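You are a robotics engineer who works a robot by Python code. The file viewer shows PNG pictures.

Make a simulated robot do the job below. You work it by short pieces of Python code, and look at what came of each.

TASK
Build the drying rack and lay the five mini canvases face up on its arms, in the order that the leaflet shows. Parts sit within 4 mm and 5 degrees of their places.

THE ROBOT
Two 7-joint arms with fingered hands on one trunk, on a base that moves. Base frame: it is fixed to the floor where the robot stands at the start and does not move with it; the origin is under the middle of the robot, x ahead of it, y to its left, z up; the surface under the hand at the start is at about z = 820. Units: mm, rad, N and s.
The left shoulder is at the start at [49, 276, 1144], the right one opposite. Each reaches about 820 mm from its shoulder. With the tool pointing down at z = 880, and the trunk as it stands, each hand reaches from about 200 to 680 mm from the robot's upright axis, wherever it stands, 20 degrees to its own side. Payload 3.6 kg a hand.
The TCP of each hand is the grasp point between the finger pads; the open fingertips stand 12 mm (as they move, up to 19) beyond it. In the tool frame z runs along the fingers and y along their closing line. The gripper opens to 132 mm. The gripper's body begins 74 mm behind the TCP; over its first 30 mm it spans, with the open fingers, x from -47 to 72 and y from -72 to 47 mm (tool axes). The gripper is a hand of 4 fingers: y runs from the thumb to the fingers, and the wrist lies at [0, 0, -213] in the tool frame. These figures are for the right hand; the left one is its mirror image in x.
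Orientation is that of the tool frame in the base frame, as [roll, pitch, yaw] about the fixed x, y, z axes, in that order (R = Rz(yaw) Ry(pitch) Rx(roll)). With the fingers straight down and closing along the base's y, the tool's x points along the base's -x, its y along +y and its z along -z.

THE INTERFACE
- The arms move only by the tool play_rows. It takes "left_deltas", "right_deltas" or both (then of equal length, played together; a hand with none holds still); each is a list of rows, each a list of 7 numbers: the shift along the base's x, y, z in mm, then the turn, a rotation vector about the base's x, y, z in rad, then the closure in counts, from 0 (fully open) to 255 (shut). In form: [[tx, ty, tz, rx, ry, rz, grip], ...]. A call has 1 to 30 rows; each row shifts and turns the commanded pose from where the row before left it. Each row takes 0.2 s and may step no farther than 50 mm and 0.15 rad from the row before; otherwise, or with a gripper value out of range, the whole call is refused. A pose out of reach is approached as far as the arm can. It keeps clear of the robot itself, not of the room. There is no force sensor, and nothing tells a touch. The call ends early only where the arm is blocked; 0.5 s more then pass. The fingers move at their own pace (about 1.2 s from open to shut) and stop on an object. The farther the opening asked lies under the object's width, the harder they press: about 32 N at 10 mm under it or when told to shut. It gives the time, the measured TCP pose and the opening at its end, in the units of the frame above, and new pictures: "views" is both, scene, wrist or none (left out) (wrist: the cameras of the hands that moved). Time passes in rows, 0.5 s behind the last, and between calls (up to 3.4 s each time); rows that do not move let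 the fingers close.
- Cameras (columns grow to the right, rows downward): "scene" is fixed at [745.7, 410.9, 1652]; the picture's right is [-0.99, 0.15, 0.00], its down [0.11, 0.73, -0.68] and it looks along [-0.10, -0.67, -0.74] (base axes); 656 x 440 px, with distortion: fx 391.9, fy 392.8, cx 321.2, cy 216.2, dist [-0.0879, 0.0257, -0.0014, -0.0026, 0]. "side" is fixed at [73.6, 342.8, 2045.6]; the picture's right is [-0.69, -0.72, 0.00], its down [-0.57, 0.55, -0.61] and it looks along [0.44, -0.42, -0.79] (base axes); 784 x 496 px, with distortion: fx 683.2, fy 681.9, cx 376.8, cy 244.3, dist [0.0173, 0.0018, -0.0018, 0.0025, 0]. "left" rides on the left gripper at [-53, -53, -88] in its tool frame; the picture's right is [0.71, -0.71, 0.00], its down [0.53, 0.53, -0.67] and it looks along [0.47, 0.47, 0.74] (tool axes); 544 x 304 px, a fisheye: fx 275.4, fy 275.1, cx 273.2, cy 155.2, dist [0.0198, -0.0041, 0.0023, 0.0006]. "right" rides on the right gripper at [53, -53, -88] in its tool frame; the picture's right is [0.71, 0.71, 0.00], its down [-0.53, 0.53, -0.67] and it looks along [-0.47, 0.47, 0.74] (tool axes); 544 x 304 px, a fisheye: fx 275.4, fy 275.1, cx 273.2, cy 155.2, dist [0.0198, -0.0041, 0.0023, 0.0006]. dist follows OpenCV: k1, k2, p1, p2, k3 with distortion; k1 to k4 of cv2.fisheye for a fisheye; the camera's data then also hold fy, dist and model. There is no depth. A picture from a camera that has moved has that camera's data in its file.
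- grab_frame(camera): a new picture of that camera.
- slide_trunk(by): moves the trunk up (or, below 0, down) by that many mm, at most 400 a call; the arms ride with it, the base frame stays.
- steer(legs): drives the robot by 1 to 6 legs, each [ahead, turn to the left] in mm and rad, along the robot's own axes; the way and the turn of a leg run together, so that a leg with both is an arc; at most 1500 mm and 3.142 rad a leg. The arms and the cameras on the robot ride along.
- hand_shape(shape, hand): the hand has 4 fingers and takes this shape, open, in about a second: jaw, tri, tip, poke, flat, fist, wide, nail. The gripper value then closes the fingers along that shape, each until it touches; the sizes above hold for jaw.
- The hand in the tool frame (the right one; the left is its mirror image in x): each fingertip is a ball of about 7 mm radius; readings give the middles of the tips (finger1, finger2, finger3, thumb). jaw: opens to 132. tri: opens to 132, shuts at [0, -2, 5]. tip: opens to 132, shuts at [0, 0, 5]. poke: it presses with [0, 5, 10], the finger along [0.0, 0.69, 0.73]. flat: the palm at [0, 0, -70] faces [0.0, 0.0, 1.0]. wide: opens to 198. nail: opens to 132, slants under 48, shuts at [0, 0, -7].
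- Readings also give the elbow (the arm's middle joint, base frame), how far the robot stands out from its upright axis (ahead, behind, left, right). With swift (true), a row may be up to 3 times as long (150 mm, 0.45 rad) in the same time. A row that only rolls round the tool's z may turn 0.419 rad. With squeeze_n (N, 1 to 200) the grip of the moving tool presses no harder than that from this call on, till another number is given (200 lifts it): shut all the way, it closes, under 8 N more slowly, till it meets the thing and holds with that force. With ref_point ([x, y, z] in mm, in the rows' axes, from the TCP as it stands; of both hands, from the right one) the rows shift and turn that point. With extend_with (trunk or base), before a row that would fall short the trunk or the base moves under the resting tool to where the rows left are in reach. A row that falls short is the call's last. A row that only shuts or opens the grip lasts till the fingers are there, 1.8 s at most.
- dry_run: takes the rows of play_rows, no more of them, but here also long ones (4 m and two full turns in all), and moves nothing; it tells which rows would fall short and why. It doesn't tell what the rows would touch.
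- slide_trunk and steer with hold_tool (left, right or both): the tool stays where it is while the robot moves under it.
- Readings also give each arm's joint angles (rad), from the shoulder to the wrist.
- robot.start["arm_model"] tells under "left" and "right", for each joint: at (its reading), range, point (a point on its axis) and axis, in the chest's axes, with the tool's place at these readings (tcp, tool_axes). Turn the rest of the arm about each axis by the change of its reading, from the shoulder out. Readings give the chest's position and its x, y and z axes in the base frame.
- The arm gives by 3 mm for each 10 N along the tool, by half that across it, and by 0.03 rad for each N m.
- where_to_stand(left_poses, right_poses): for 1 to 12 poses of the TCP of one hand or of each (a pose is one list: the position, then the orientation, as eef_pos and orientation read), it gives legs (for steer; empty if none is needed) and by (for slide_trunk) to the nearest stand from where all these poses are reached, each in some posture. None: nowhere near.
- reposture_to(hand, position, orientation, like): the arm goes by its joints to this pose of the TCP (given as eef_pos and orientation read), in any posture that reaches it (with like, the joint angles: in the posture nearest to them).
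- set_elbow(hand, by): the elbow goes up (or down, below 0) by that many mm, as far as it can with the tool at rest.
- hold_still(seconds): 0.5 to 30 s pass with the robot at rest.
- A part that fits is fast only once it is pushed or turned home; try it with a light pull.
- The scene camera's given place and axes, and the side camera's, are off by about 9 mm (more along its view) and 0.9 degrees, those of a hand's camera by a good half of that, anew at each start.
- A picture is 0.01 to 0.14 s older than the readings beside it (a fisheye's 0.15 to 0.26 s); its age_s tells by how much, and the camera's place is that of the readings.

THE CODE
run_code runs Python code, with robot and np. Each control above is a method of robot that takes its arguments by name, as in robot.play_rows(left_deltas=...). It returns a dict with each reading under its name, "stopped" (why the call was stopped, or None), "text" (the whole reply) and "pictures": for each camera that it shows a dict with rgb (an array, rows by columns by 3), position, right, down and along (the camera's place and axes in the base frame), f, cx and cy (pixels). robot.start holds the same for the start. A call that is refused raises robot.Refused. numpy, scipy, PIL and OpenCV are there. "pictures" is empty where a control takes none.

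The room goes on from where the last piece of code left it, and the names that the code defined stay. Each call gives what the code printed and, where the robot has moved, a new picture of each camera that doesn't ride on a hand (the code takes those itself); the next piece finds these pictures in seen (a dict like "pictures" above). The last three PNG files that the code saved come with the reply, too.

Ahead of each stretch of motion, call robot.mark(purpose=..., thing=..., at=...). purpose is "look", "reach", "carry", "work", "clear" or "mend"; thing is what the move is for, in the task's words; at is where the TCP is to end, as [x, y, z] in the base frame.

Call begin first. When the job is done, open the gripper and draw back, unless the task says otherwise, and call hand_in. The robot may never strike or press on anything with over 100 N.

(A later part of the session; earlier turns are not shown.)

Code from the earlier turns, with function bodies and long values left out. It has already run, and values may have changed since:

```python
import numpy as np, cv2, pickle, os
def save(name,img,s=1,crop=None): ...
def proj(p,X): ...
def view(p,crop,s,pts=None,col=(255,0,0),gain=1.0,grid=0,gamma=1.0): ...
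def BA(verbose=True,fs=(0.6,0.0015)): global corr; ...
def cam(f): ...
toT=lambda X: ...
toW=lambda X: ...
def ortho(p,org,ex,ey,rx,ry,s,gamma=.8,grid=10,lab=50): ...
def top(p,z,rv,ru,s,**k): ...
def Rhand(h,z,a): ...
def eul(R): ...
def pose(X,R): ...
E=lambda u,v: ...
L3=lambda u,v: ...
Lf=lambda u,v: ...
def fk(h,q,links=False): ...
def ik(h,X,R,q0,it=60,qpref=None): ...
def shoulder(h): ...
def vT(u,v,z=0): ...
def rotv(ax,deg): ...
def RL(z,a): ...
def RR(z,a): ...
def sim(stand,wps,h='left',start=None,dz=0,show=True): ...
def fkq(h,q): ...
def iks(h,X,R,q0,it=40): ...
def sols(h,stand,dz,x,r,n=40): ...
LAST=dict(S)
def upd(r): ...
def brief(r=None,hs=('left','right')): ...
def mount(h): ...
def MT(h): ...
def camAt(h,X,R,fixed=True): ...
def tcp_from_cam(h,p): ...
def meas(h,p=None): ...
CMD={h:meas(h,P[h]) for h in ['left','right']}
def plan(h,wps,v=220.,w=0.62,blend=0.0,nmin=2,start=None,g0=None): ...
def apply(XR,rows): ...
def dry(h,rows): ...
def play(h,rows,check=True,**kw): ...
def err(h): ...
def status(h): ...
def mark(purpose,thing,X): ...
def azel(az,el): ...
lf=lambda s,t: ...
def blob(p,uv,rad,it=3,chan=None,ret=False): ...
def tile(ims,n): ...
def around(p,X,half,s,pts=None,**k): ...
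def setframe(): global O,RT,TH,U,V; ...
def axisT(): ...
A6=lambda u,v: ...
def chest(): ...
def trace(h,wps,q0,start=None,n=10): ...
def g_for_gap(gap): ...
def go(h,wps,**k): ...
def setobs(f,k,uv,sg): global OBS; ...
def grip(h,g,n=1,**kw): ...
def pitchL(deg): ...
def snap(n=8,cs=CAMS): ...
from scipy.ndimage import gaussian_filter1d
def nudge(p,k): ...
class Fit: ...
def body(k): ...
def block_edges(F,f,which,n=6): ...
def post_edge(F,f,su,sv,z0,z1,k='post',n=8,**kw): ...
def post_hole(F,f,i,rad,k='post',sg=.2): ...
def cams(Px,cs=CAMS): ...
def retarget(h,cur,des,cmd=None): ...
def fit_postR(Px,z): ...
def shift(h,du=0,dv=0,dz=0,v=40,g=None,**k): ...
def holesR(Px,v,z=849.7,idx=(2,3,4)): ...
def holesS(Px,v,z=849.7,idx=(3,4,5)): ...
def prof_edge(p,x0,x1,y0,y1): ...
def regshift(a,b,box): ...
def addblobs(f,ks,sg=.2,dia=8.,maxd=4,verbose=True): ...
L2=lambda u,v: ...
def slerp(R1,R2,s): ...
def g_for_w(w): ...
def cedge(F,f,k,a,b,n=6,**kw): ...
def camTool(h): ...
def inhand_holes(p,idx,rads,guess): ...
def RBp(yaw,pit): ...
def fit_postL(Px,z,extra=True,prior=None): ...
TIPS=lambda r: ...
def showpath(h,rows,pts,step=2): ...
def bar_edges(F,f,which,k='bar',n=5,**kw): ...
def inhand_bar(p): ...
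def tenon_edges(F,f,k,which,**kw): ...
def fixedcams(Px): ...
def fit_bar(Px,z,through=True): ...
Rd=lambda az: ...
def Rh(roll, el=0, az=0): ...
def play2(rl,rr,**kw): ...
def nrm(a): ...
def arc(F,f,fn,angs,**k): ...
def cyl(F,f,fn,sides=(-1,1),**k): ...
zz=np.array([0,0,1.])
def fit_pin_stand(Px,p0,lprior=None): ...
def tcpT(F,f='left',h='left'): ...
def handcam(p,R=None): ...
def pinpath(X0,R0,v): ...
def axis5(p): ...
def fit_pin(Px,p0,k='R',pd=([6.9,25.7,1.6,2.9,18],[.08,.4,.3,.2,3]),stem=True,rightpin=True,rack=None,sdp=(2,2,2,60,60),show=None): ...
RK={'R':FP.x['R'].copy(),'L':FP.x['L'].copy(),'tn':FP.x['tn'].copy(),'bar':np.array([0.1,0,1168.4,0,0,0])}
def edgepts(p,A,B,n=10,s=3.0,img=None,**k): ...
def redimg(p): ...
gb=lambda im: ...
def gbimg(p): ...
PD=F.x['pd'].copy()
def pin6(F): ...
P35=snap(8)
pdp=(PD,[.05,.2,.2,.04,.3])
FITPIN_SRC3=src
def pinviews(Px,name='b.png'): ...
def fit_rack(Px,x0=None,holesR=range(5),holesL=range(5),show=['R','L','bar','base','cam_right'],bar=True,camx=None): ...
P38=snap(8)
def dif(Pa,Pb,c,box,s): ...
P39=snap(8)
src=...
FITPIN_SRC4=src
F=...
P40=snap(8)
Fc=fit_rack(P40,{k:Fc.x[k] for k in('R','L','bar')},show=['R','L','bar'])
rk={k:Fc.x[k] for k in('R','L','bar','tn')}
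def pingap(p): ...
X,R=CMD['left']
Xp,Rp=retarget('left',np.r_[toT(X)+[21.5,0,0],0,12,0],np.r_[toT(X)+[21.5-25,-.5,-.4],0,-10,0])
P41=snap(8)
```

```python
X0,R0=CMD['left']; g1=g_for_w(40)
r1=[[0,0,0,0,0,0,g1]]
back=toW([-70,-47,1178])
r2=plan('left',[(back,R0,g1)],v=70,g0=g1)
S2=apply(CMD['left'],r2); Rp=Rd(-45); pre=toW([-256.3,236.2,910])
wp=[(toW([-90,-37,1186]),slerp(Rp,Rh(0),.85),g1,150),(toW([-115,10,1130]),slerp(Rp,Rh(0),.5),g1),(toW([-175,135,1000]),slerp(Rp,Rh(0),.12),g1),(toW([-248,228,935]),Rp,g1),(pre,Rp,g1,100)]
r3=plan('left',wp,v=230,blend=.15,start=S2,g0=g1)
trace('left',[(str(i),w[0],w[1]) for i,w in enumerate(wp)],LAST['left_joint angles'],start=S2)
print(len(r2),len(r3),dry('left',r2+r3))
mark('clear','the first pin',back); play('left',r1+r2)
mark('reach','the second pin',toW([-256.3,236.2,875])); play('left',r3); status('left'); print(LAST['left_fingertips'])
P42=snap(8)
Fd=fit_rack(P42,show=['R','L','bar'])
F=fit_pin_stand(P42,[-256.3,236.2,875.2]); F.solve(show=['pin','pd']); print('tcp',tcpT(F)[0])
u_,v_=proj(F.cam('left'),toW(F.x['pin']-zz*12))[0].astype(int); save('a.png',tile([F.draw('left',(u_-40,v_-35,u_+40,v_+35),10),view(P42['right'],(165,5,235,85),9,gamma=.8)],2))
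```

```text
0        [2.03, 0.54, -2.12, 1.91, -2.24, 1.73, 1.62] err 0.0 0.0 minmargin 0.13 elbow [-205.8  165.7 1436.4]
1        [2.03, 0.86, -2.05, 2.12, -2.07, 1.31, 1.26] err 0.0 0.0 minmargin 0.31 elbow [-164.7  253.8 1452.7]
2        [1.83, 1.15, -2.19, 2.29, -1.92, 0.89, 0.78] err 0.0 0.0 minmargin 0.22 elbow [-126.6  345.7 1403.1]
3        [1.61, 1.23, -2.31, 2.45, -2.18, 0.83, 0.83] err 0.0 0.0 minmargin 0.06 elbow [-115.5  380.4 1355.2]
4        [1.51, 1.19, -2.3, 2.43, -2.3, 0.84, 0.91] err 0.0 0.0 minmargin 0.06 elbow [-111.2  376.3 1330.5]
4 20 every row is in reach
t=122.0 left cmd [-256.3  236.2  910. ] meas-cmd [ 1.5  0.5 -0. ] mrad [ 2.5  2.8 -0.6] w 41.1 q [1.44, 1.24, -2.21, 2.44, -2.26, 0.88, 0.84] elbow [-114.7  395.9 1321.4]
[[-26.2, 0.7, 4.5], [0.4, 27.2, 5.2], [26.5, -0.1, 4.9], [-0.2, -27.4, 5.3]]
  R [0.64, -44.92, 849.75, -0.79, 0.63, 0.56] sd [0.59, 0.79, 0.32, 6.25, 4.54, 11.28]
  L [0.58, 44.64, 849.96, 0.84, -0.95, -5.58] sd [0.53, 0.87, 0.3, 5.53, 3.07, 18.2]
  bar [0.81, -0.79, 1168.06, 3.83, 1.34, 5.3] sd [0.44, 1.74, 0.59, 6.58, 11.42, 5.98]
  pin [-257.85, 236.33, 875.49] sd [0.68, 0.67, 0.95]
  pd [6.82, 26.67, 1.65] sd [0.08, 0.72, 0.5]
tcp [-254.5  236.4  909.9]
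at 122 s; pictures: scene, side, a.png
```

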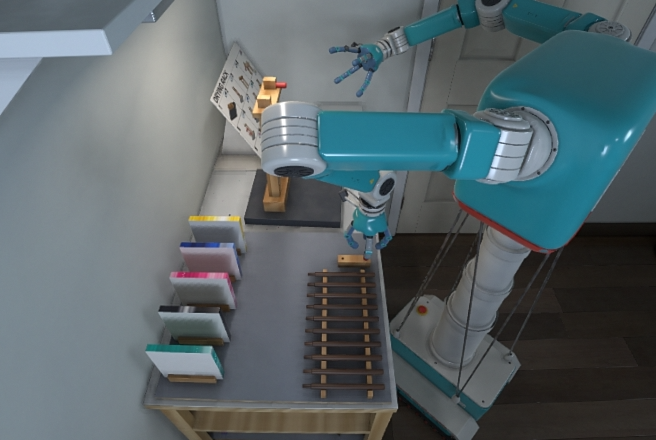

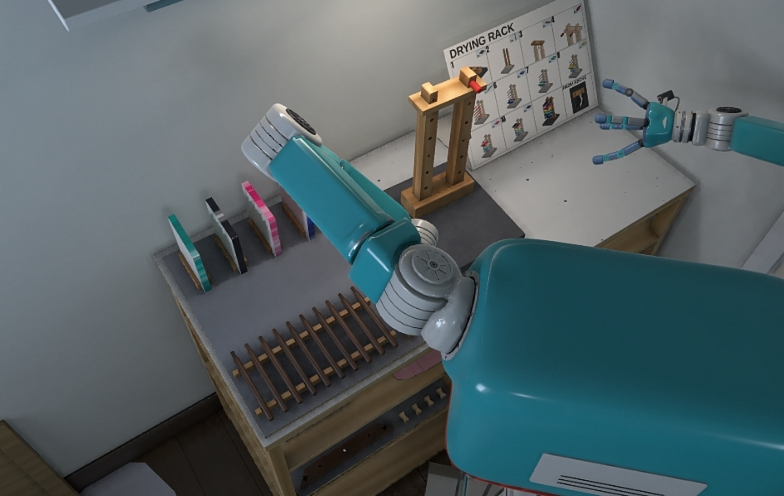

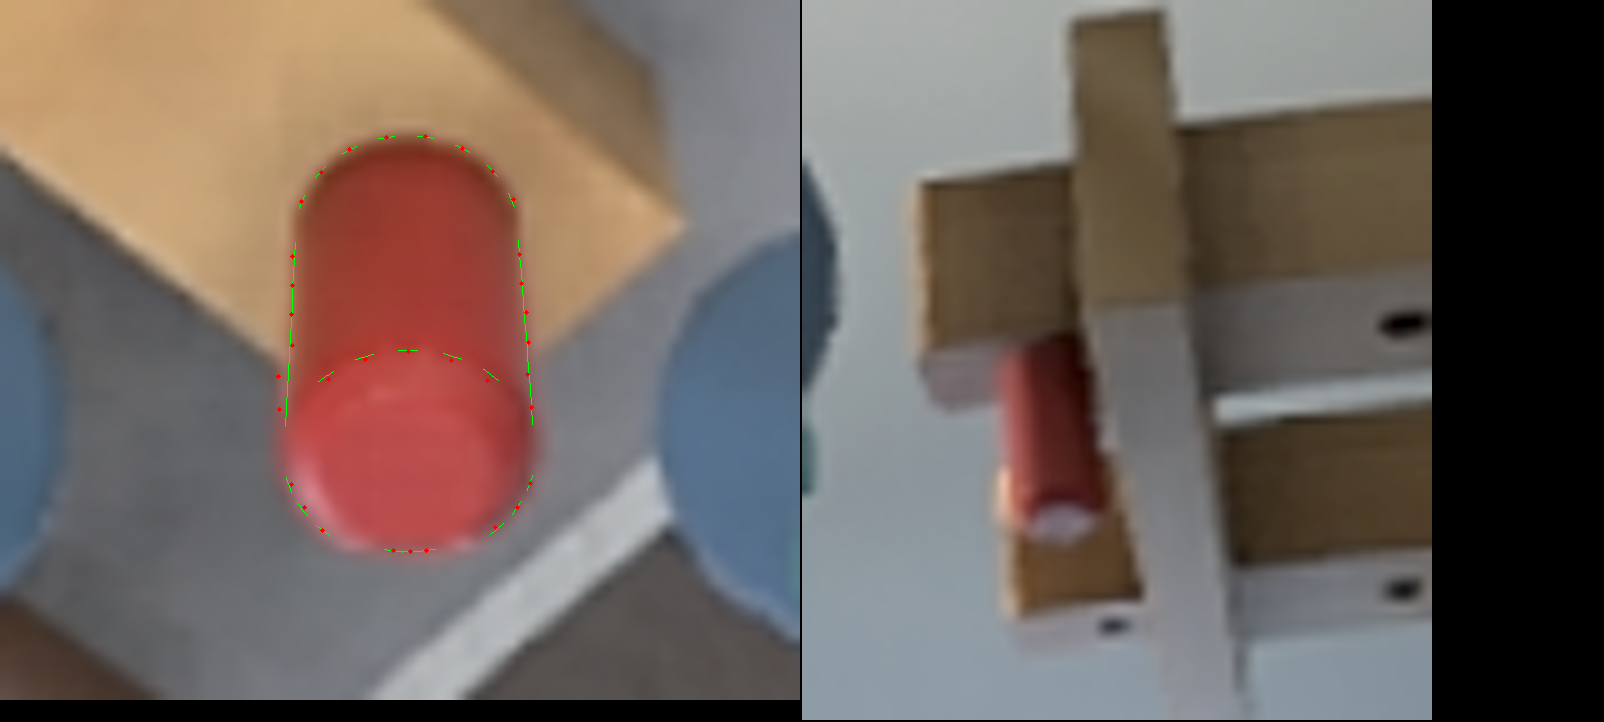

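```python
go('left',[(toW([-258.8,236.2,876.3]),Rp,g_for_w(36))],v=70); status('left'); print(LAST['left_fingertips'])
P43=snap(4,['left'])
grip('left',255); status('left'); print(LAST['left_fingertips'])
P44=snap(4,['left'])
save('a.png',tile([view(P['left'],(225,90,325,190),7,gamma=.8) for P in(P43,P44)],2))
X0,R0=CMD['left']
wp=[(X0+vT(0,0,38),R0,255,100),(toW([-185,170,985]),slerp(R0,Rh(0),.1),255),(toW([-115,75,1130]),slerp(R0,Rh(0),.5),255),(toW([-88,50,1188]),slerp(R0,Rh(0),.85),255,150),(toW([-66,44,1177.5]),Rh(0),255,60)]
trace('left',[(str(i),w[0],w[1]) for i,w in enumerate(wp)],LAST['left_joint angles'])
rows=plan('left',wp,v=220,blend=.1); print(len(rows),dry('left',rows)); showpath('left',rows,np.array([[0,0,40.]]),1)
```

```text
t=123.4 left cmd [-258.8  236.2  876.3] meas-cmd [ 0.6  1.1 -1.1] mrad [1.6 1.7 0.6] w 35.5 q [1.33, 1.17, -2.19, 2.36, -2.35, 0.87, 0.89] elbow [-111.   384.5 1287.9]
[[-25.0, 0.1, 4.6], [0.1, 24.3, 4.3], [25.4, -0.3, 5.1], [-0.2, -24.4, 6.2]]
t=124.9 left cmd [-258.8  236.2  876.3] meas-cmd [ 0.5  0.8 -0.4] mrad [ 1.3  1.8 -0.1] w 6.7 q [1.33, 1.17, -2.19, 2.36, -2.35, 0.87, 0.89] elbow [-111.   384.5 1287.9]
[[-13.0, 0.6, 5.8], [-0.4, 11.6, 4.6], [8.7, 0.3, 5.1], [-0.1, -9.2, 4.9]]
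0        [1.43, 1.24, -2.19, 2.45, -2.26, 0.9, 0.85] err 0.0 0.0 minmargin 0.07 elbow [-112.9  394.6 1320.6]
1        [1.68, 1.27, -2.11, 2.35, -2.0, 0.96, 0.74] err 0.0 0.0 minmargin 0.07 elbow [-121.6  386.8 1376.3]
2        [1.92, 1.09, -1.96, 2.34, -2.19, 1.44, 1.23] err 0.0 0.0 minmargin 0.11 elbow [-139.5  322.6 1430.7]
3        [1.91, 0.81, -2.03, 2.23, -2.42, 1.93, 1.62] err 0.0 0.0 minmargin 0.08 elbow [-155.2  240.4 1421. ]
4        [1.94, 0.6, -2.26, 2.05, -2.4, 1.99, 1.89] err 0.0 0.0 minmargin 0.02 elbow [-181.9  183.1 1412.1]
20 every row is in reach
0 [[-259.0, 236.0, 836.0]]
1 [[-259.0, 236.0, 840.0]]
2 [[-259.0, 236.0, 854.0]]
3 [[-252.0, 231.0, 874.0]]
4 [[-233.0, 214.0, 898.0]]
5 [[-205.0, 190.0, 922.0]]
6 [[-180.0, 168.0, 948.0]]
7 [[-161.0, 149.0, 974.0]]
8 [[-145.0, 131.0, 1000.0]]
9 [[-129.0, 114.0, 1028.0]]
10 [[-113.0, 96.0, 1055.0]]
11 [[-98.0, 80.0, 1083.0]]
12 [[-85.0, 68.0, 1105.0]]
13 [[-76.0, 62.0, 1122.0]]
14 [[-68.0, 58.0, 1137.0]]
15 [[-61.0, 53.0, 1153.0]]
16 [[-54.0, 49.0, 1168.0]]
17 [[-45.0, 47.0, 1177.0]]
18 [[-35.0, 45.0, 1178.0]]
19 [[-28.0, 44.0, 1178.0]]
20 [[-26.0, 44.0, 1177.0]]
at 125 s; pictures: scene, side, a.png
```

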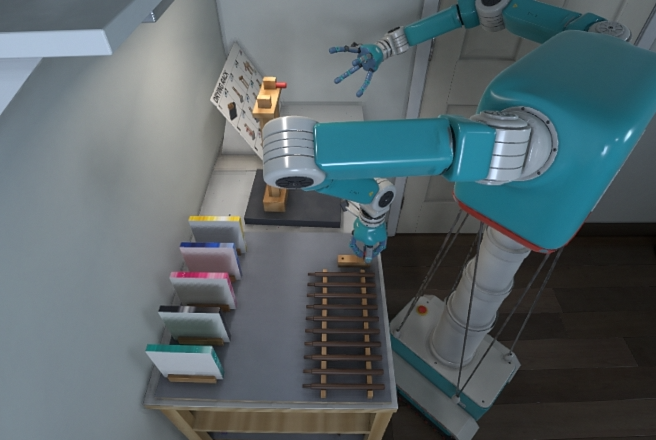

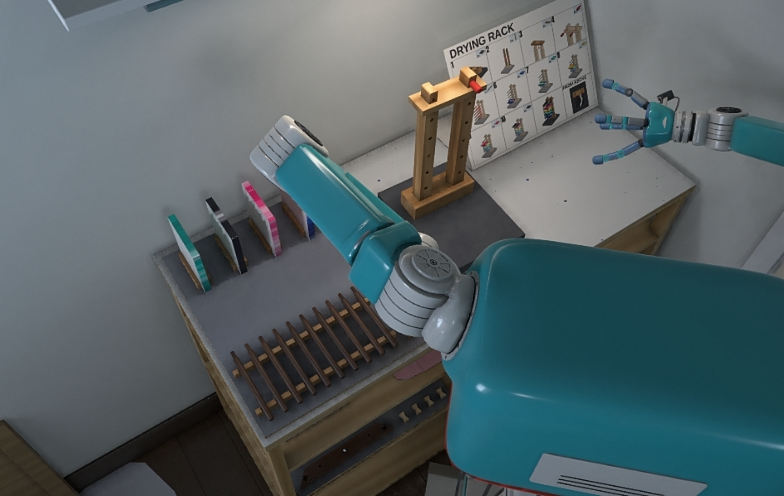

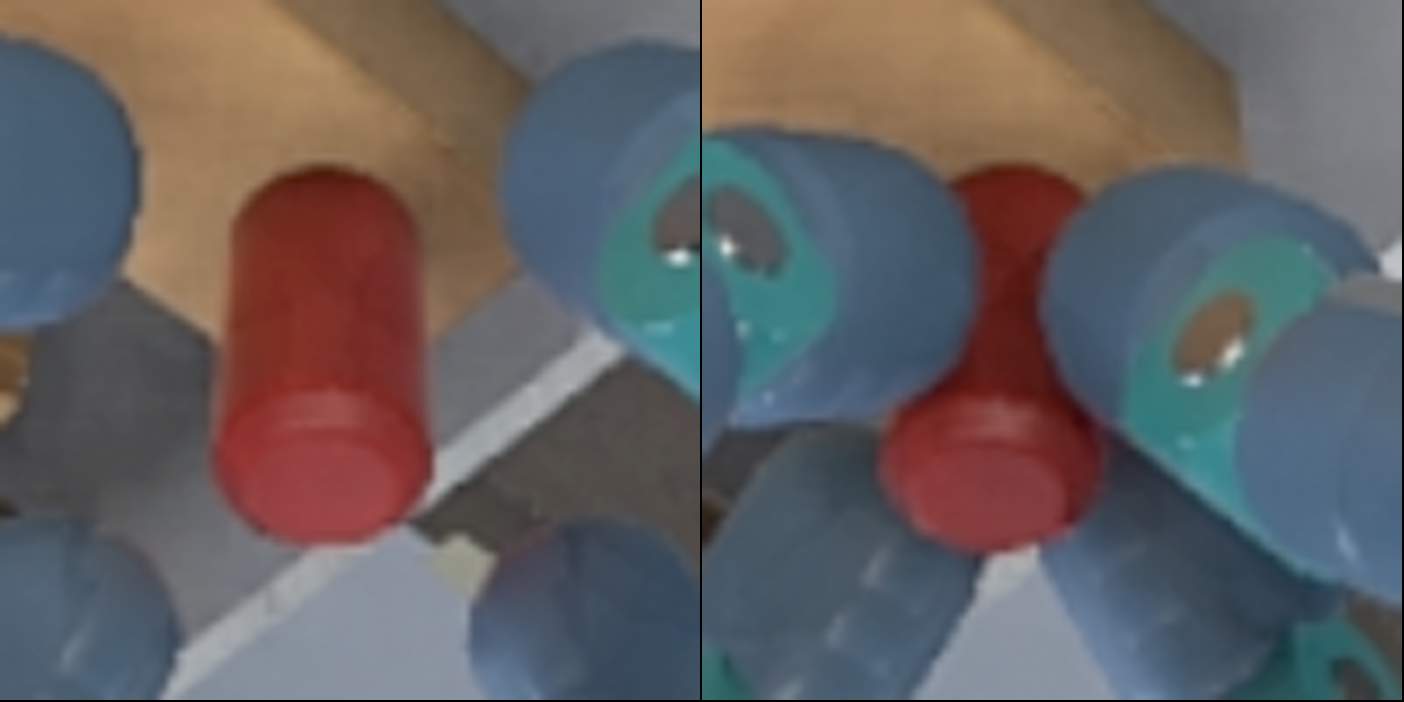

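```python
def inhand_pin(p,p0,stem=False):
    c=handcam(p,Rh(0))
    G=Fit({'left':c},{'pin':(p0,[1,2,2,60,25]),'pd':(PD,[.02,.1,.1,.04,.3])},campri={'left':(.001,.001)})
    Pq=lambda x,s:x['pin'][:3]+axis5(x['pin'])*s; ax=lambda x:axis5(x['pin']); D=lambda x:x['pd']
    arc(G,'left',lambda x:(Pq(x,0),ax(x),D(x)[0]),[-38,38] if stem else [-40,-20,0,20,40],sg=.4)
    if stem: cyl(G,'left',lambda x:(Pq(x,9),Pq(x,D(x)[4]-2.5),D(x)[3]),n=4,sg=.25); arc(G,'left',lambda x:(Pq(x,D(x)[4]-.5),ax(x),D(x)[3]-.3),[-20,0,20],sg=.5)
    arc(G,'left',lambda x:(Pq(x,-D(x)[1]+D(x)[2]),ax(x),D(x)[0]),[80,95,110,125,-80,-95,-110,-125],minstr=2)
    arc(G,'left',lambda x:(Pq(x,-D(x)[1]),ax(x),D(x)[0]-D(x)[2]),[160,180,200],sg=.6,minstr=2)
    G.solve(searches=(5,3,1.5),show=['pin']); return G
G=inhand_pin(P44['left'],[24,0,0,-50,0])
Rf=Rh(0,0,2.3)
wp=[(X0+vT(0,0,45),R0,255,100),(toW([-185,170,990]),slerp(R0,Rf,.1),255),(toW([-115,75,1130]),slerp(R0,Rf,.5),255),(toW([-88,48,1188]),slerp(R0,Rf,.85),255,150),(toW([-67,42.5,1177.0]),Rf,255,60)]
rows=plan('left',wp,v=220,blend=.1); t=dry('left',rows); print(len(rows),t)
mark('carry','the second pin',toW([-39,44,1175.6])); play('left',rows); status('left')
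P45=snap(8); c=cams(P45); G=inhand_pin(P45['left'],G.x['pin'],True)
cropL=(175,45,235,105)
save('b.png',tile([view(P45['right'],cropL,14,gamma=.8),G.draw('left',(215,60,335,180),7)],2))
```

```text
pin [24.16, 0.82, 0.67, -50.75, 5.95] sd [0.59, 0.24, 0.39, 11.12, 15.07]
20 every row is in reach
t=130.2 left cmd [ -67.    42.5 1177. ] meas-cmd [ 0.9 -0.1 -0.9] mrad [1.4 2.3 2.5] w 6.9 q [1.99, 0.53, -2.31, 2.02, -2.29, 1.94, 1.95] elbow [-198.7  168.9 1420.6]
  pin [24.09, 1.96, -0.96, -89.56, -8.63] sd [0.63, 0.05, 0.48, 3.48, 10.97]
at 130 s; pictures: scene, side, b.png
```

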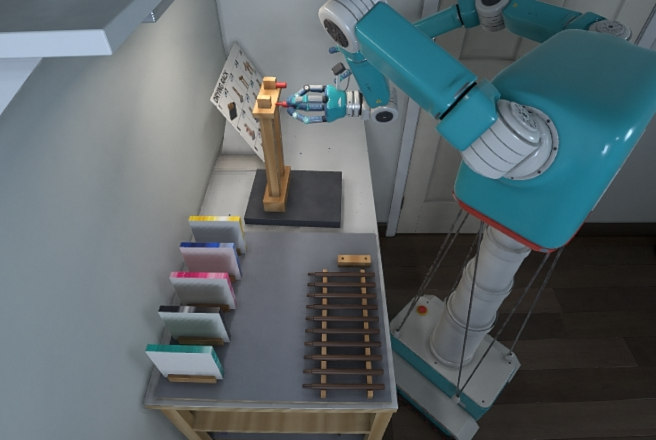

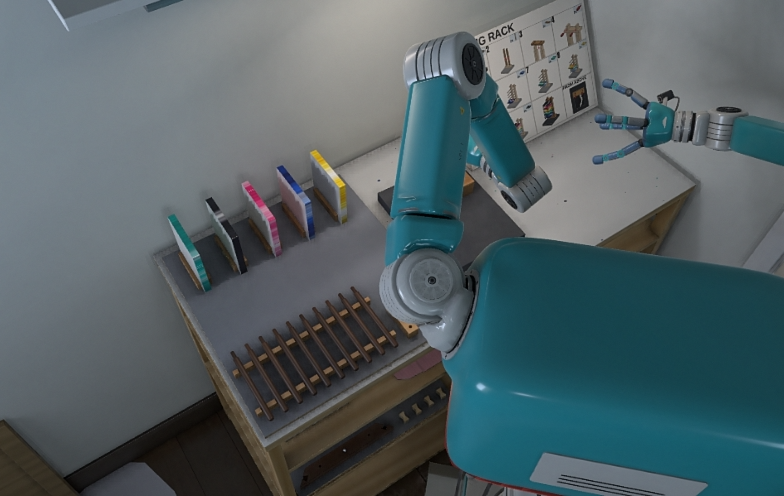

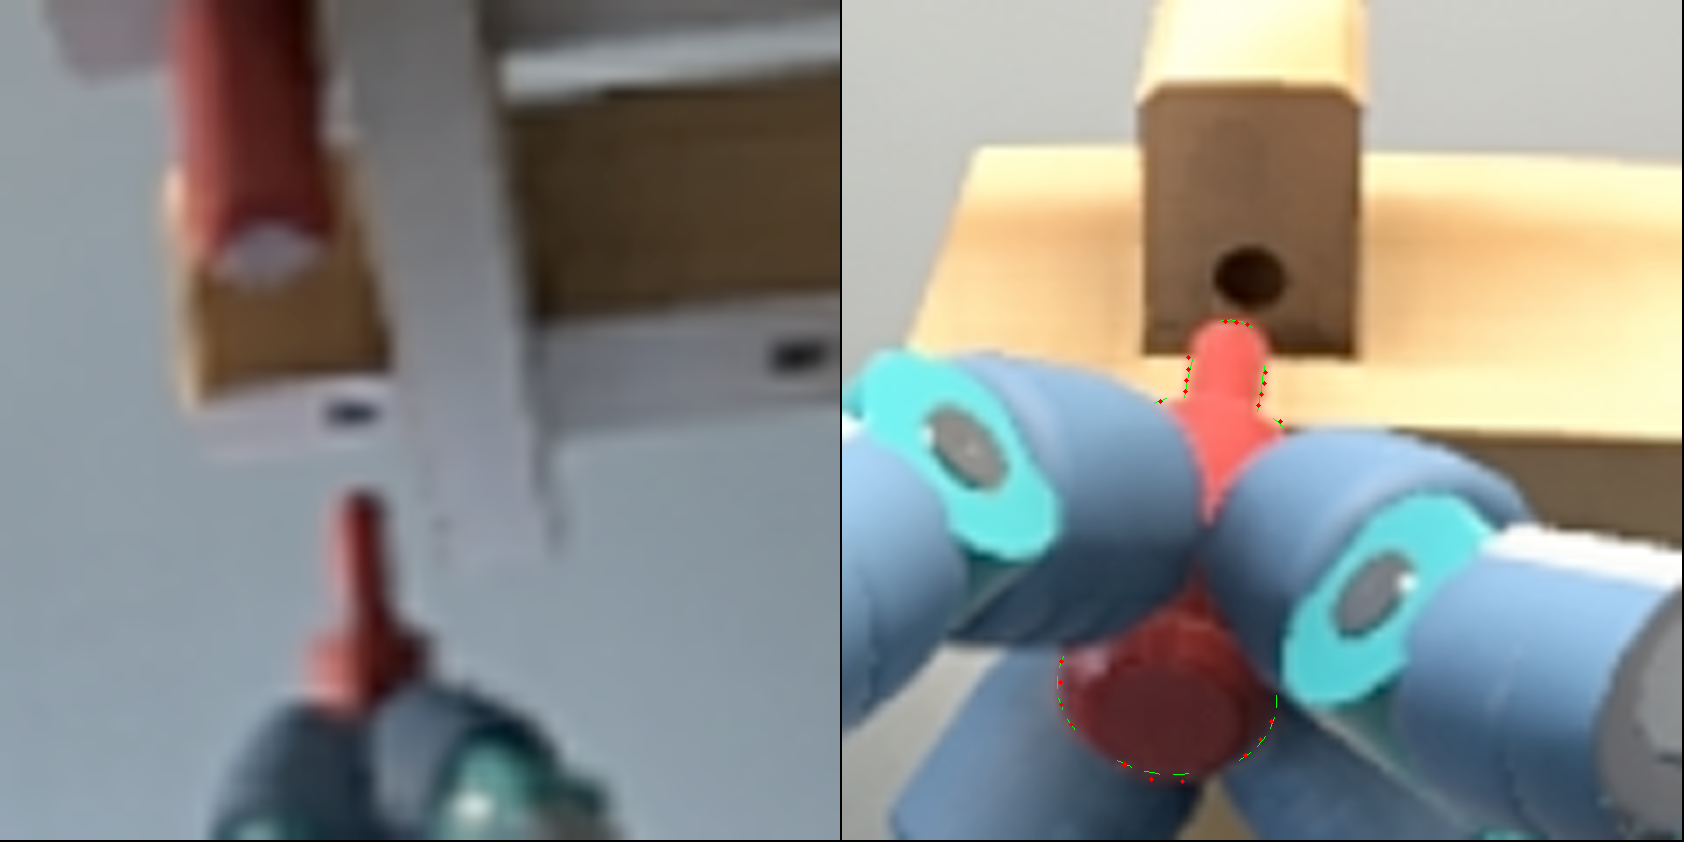

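```python
src=FITPIN_SRC4.replace("""    if stem is True or k=='L': F.point('right',lambda x:body('R')(x,(-15,0,x['ph'][0])),rad=3) if k=='R' else None""","""    if stem is True: F.point('right',hole,rad=2.6)""").replace("post_edge(F,'right',1,-1,70,280,k='R',n=10); bar_edges(F,'right','r r_'); tenon_edges(F,'right','R','vbr vfr')","post_edge(F,'right',1,-1,70,280,k='R',n=10); bar_edges(F,'right','r r_')")
exec(src); FITPIN_SRC5=src
RK['bar']=np.array([.5,0,1168.0,0,0,0])
F=fit_pin(P45,[-42.3,45.6,1175.6,-48,-8],k='L',pd=pdp,sdp=(1.5,1.5,1.5,30,15),show=['pin','L','bar','cam_left'])
print('tcp',tcpT(F)[0])
save('b.png',tile([F.draw('right',cropL,14),F.draw('left',(215,60,335,180),7)],2))
```

```text
pin [-42.6, 46.85, 1175.49, -45.84, -15.98] sd [0.49, 0.28, 0.28, 4.22, 9.48]
  L [0.17, 45.05, 849.85, 0.09, 0.05, -0.57] sd [0.14, 0.14, 0.09, 0.79, 0.8, 4.92]
  bar [0.25, -0.14, 1167.73, 1.32, -2.53, 0.35] sd [0.34, 0.29, 0.19, 2.57, 3.46, 4.33]
  cam_left [-0.37, -0.69, 0.07, -1.4, -0.62, -1.21] sd [0.51, 0.43, 0.74, 2.36, 2.64, 2.32]
hole [-14.82, 45.03, 1175.53] tip-hole [-9.91, 0.99, -0.33] shoulder-hole [-27.78, 1.81, -0.05]
tcp [ -65.9   43.9 1176. ]
at 130 s; pictures: b.png
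```

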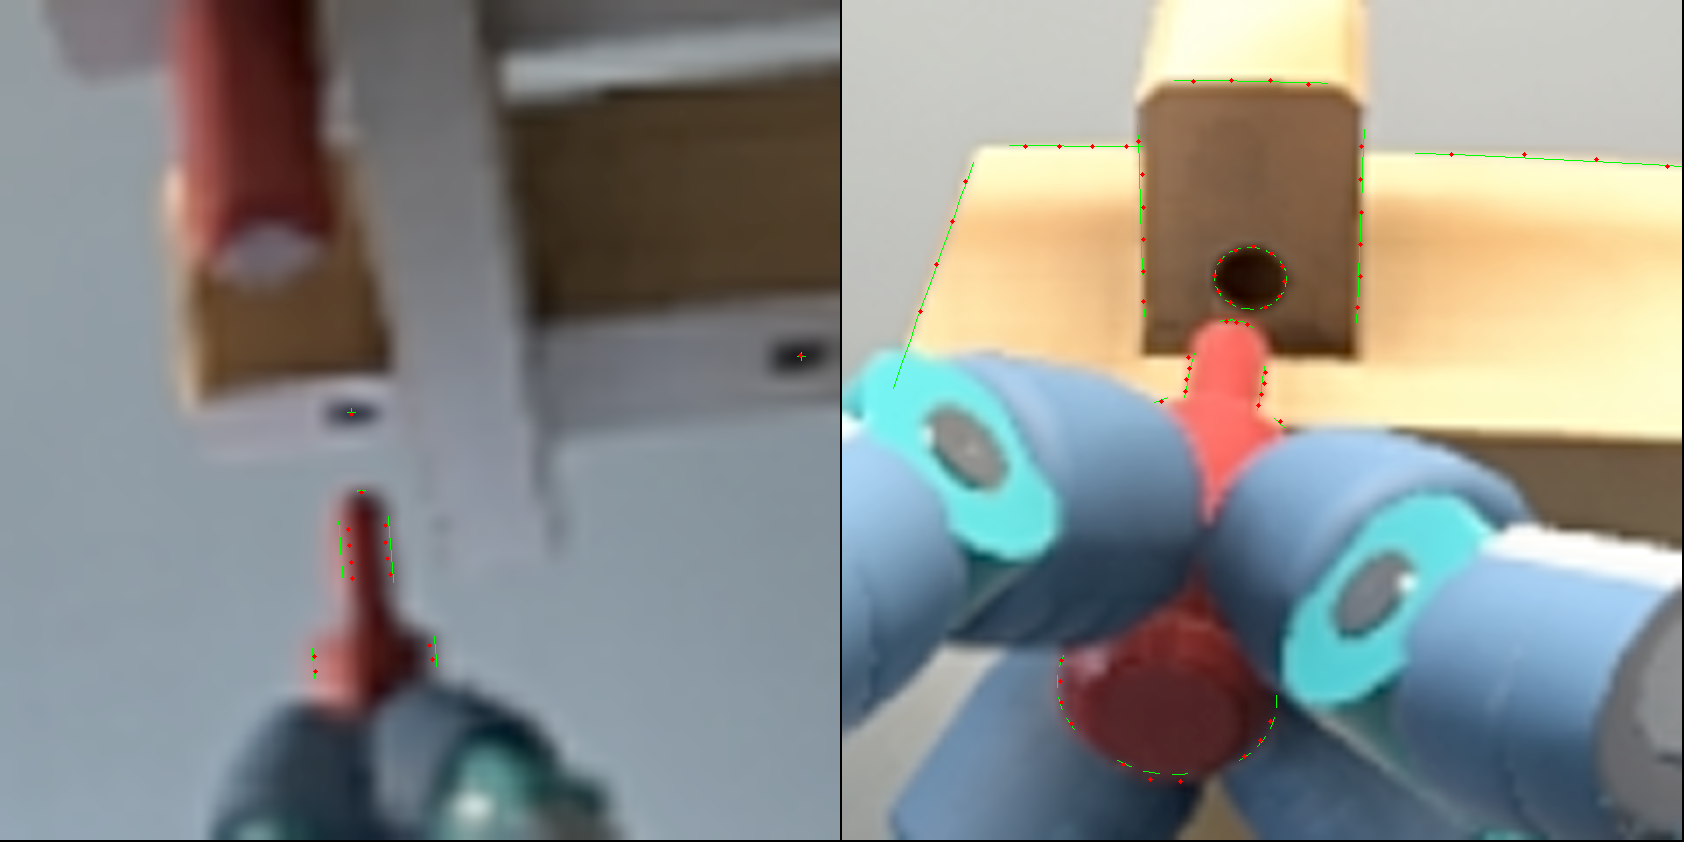

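```python
cur=pin6(F)+[-.5,0,.7,0,0,0]
X,R=retarget('left',cur,np.r_[F.H+[-2.5,-.5,0],0,12,-8])
go('left',[(X,R,255)],v=30); status('left')
P46=snap(8); G=inhand_pin(P46['left'],G.x['pin'],True)
F=fit_pin(P46,[-35.4,45.2,1175.7,-6,-12],k='L',pd=pdp,stem=[-60,-30,0,30,60],sdp=(1.5,1.5,1.5,20,10),show=['pin','L','bar','cam_left'])
print('tcp',tcpT(F)[0])
save('b.png',tile([F.draw('right',cropL,14),F.draw('left',(240,80,300,140),14)],2))
```

```text
t=132.2 left cmd [ -58.9   39.4 1176.5] meas-cmd [0.1 1.5 0.8] mrad [-4.2  5.8  1.1] w 6.5 q [1.98, 0.53, -2.3, 1.97, -2.27, 1.94, 1.93] elbow [-194.7  166.8 1420.7]
  pin [24.46, 2.24, -1.45, -70.14, -3.24] sd [0.65, 0.06, 0.5, 3.35, 11.03]
  pin [-34.84, 45.8, 1173.78, 11.0, -11.74] sd [0.53, 0.28, 0.28, 3.97, 7.87]
  L [0.14, 45.04, 849.86, 0.31, -0.18, -0.3] sd [0.14, 0.14, 0.09, 0.79, 0.82, 4.91]
  bar [0.32, -0.06, 1167.81, 0.72, -1.08, -0.13] sd [0.35, 0.29, 0.2, 2.64, 3.45, 4.29]
  cam_left [-0.5, 1.22, 1.86, -4.51, -0.34, -0.95] sd [0.49, 0.42, 0.73, 2.38, 2.65, 2.34]
hole [-14.91, 44.95, 1175.67] tip-hole [-1.86, 1.06, -2.11] shoulder-hole [-19.92, 0.86, -1.89]
tcp [ -58.6   41.6 1175.1]
at 132 s; pictures: scene, side, b.png
```

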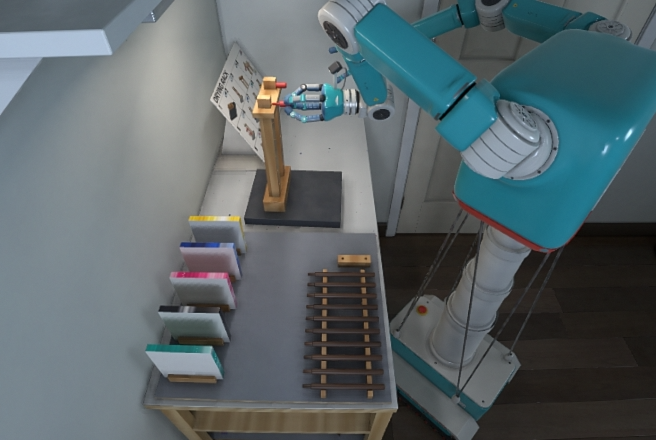

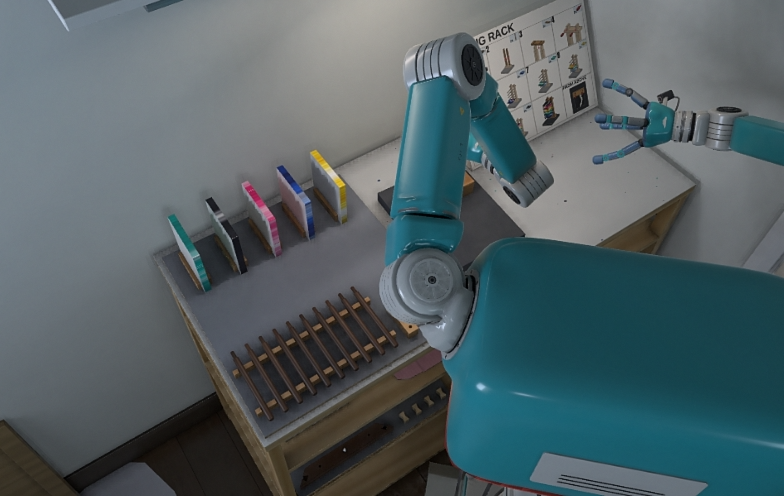

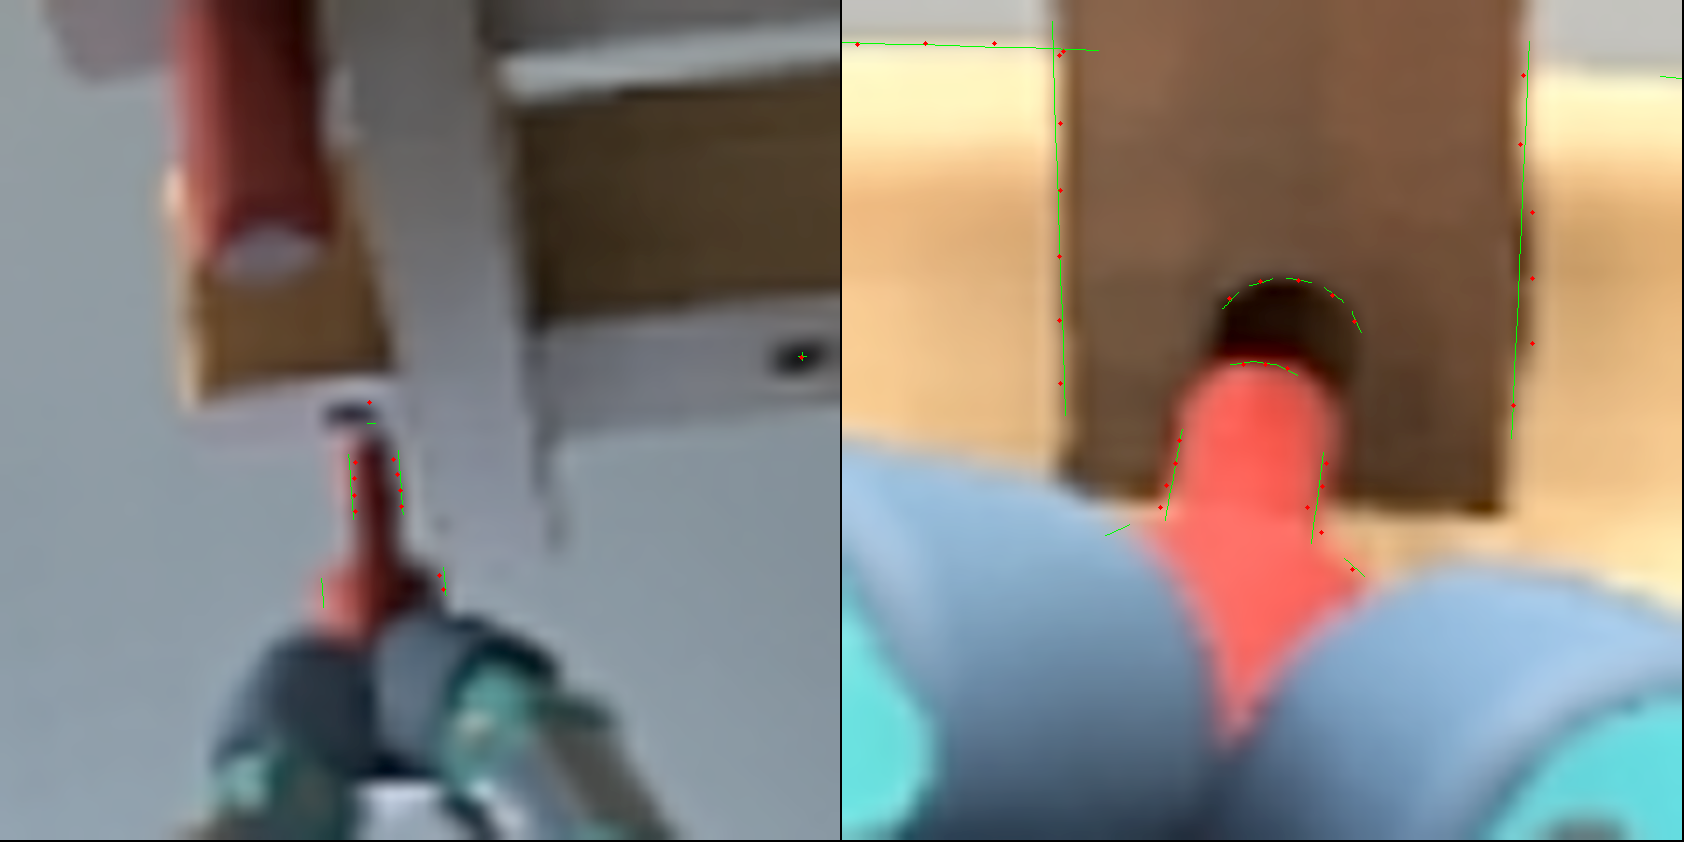

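```python
X,R=CMD['left']
go('left',[(X+vT(1.0,-1.1,1.0),R,255,8),(X+vT(12,-1.1,1.2),R,255,16)]); status('left')
P47=snap(8)
Fd=fit_rack(P47,{'L':RK['L']+[0,0,0,0,17,0],'R':RK['R']+[0,0,0,0,7,0],'bar':RK['bar']+[3.5,0,0,0,12,-30]},show=['R','L','bar'])
save('b.png',tile([view(P47['right'],cropL,14,gamma=.8),view(P47['left'],(230,70,310,150),10,gamma=.8)],2))
```

```text
t=134.1 left cmd [ -46.9   38.3 1177.7] meas-cmd [ 0.3  2.3 -0.1] mrad [-3.1 -2.4  2.2] w 6.6 q [1.98, 0.54, -2.32, 1.95, -2.29, 1.91, 1.91] elbow [-194.7  168.  1419.6]
  R [0.24, -45.41, 849.72, -4.08, 4.43, -2.39] sd [0.6, 0.79, 0.32, 6.3, 4.56, 11.06]
  L [0.2, 45.03, 850.08, -1.59, 15.23, 6.81] sd [0.52, 0.87, 0.29, 5.31, 2.91, 18.41]
  bar [3.57, -1.15, 1167.96, 1.52, 15.21, -28.69] sd [0.48, 1.71, 0.6, 6.41, 11.57, 6.39]
at 134 s; pictures: scene, side, b.png
```

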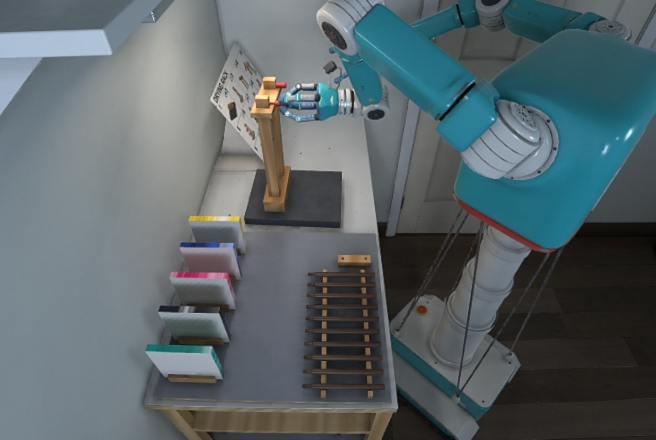

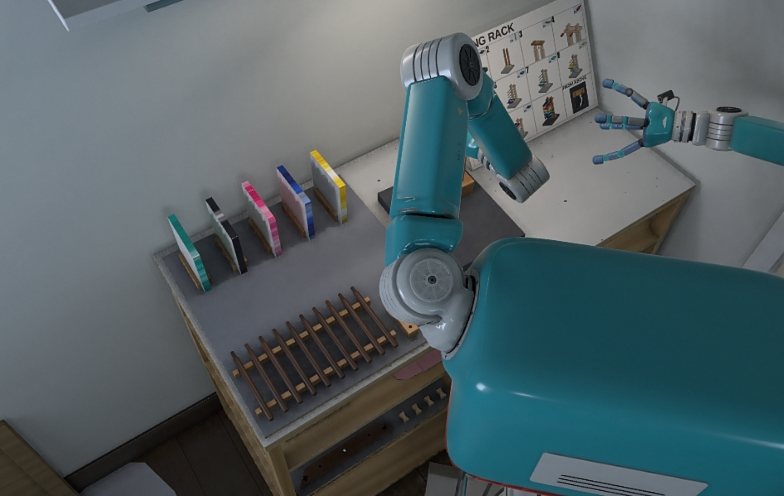

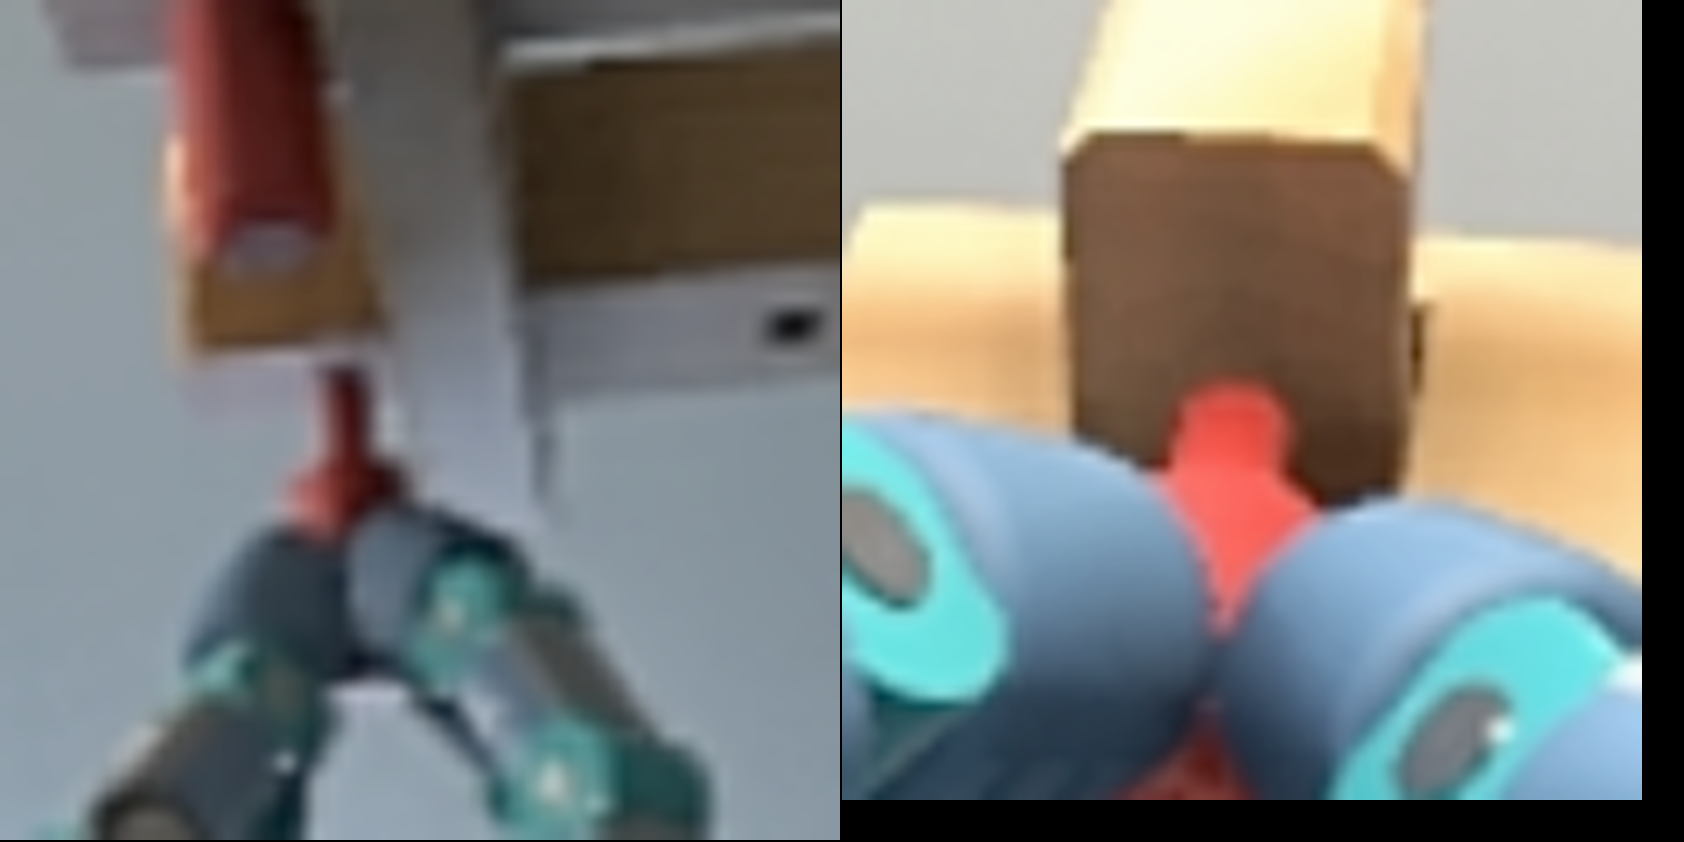

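```python
X,R=CMD['left']; sh=toT(X)+[24,4,0]
X1,R1=retarget('left',np.r_[sh,0,0,0],np.r_[sh+[22,0,0],0,8,0])
mark('work','the second pin',X1); go('left',[(X1,R1,255,18)]); status('left'); print(LAST['left_fingertips'])
P48=snap(8)
Fd=fit_rack(P48,{k:Fd.x[k]+([0,0,0,0,5,0] if k!='bar' else [1.5,0,0,0,5,-5]) for k in('R','L','bar')},show=['R','L','bar'])
def pingap(p,x=270):
    im=p['rgb'].astype(np.float32)[:,x-3:x+4].mean(1); g=gaussian_filter1d(im,.6,axis=0,order=1)
    def pk(a,lo,hi):
        j=lo+np.argmax(a[lo:hi]); return j+.5*(a[j-1]-a[j+1])/(a[j-1]-2*a[j]+a[j+1])
    y1=pk(g[:,0]-g[:,1],108,126); y0=pk(-g.mean(1),75,int(y1)-8); return np.round([y0,y1,y1-y0],2).tolist()
print(pingap(P48['left'],268),'base',regshift(P35['scene'],P48['scene'],(325,165,350,232)).tolist())
save('b.png',tile([view(P48['left'],(215,60,335,180),7,gamma=.8),view(P48['scene'],(245,70,325,125),10)],2))
```

```text
t=136.2 left cmd [ -24.9   38.3 1177.9] meas-cmd [-5.2  1.   0.1] mrad [-2.3 -2.1 -0.4] w 7.1 q [1.97, 0.57, -2.34, 1.91, -2.33, 1.86, 1.88] elbow [-189.1  175.  1421.7]
[[-11.8, 0.3, 4.6], [-0.2, 12.3, 4.6], [7.1, 0.0, 3.3], [-0.3, -6.8, 4.7]]
  R [0.06, -45.26, 849.82, -2.76, 8.34, -2.29] sd [0.6, 0.79, 0.32, 6.3, 4.6, 11.11]
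  L [0.02, 44.91, 850.14, -0.82, 20.88, 17.02] sd [0.51, 0.87, 0.29, 5.13, 2.81, 19.18]
  bar [5.39, -1.46, 1167.74, 1.51, 18.97, -33.21] sd [0.5, 1.71, 0.6, 6.44, 11.42, 6.51]
[96.77, 117.2, 20.43] base [-0.1, -0.01, 1.0]
at 136 s; pictures: scene, side, b.png
```

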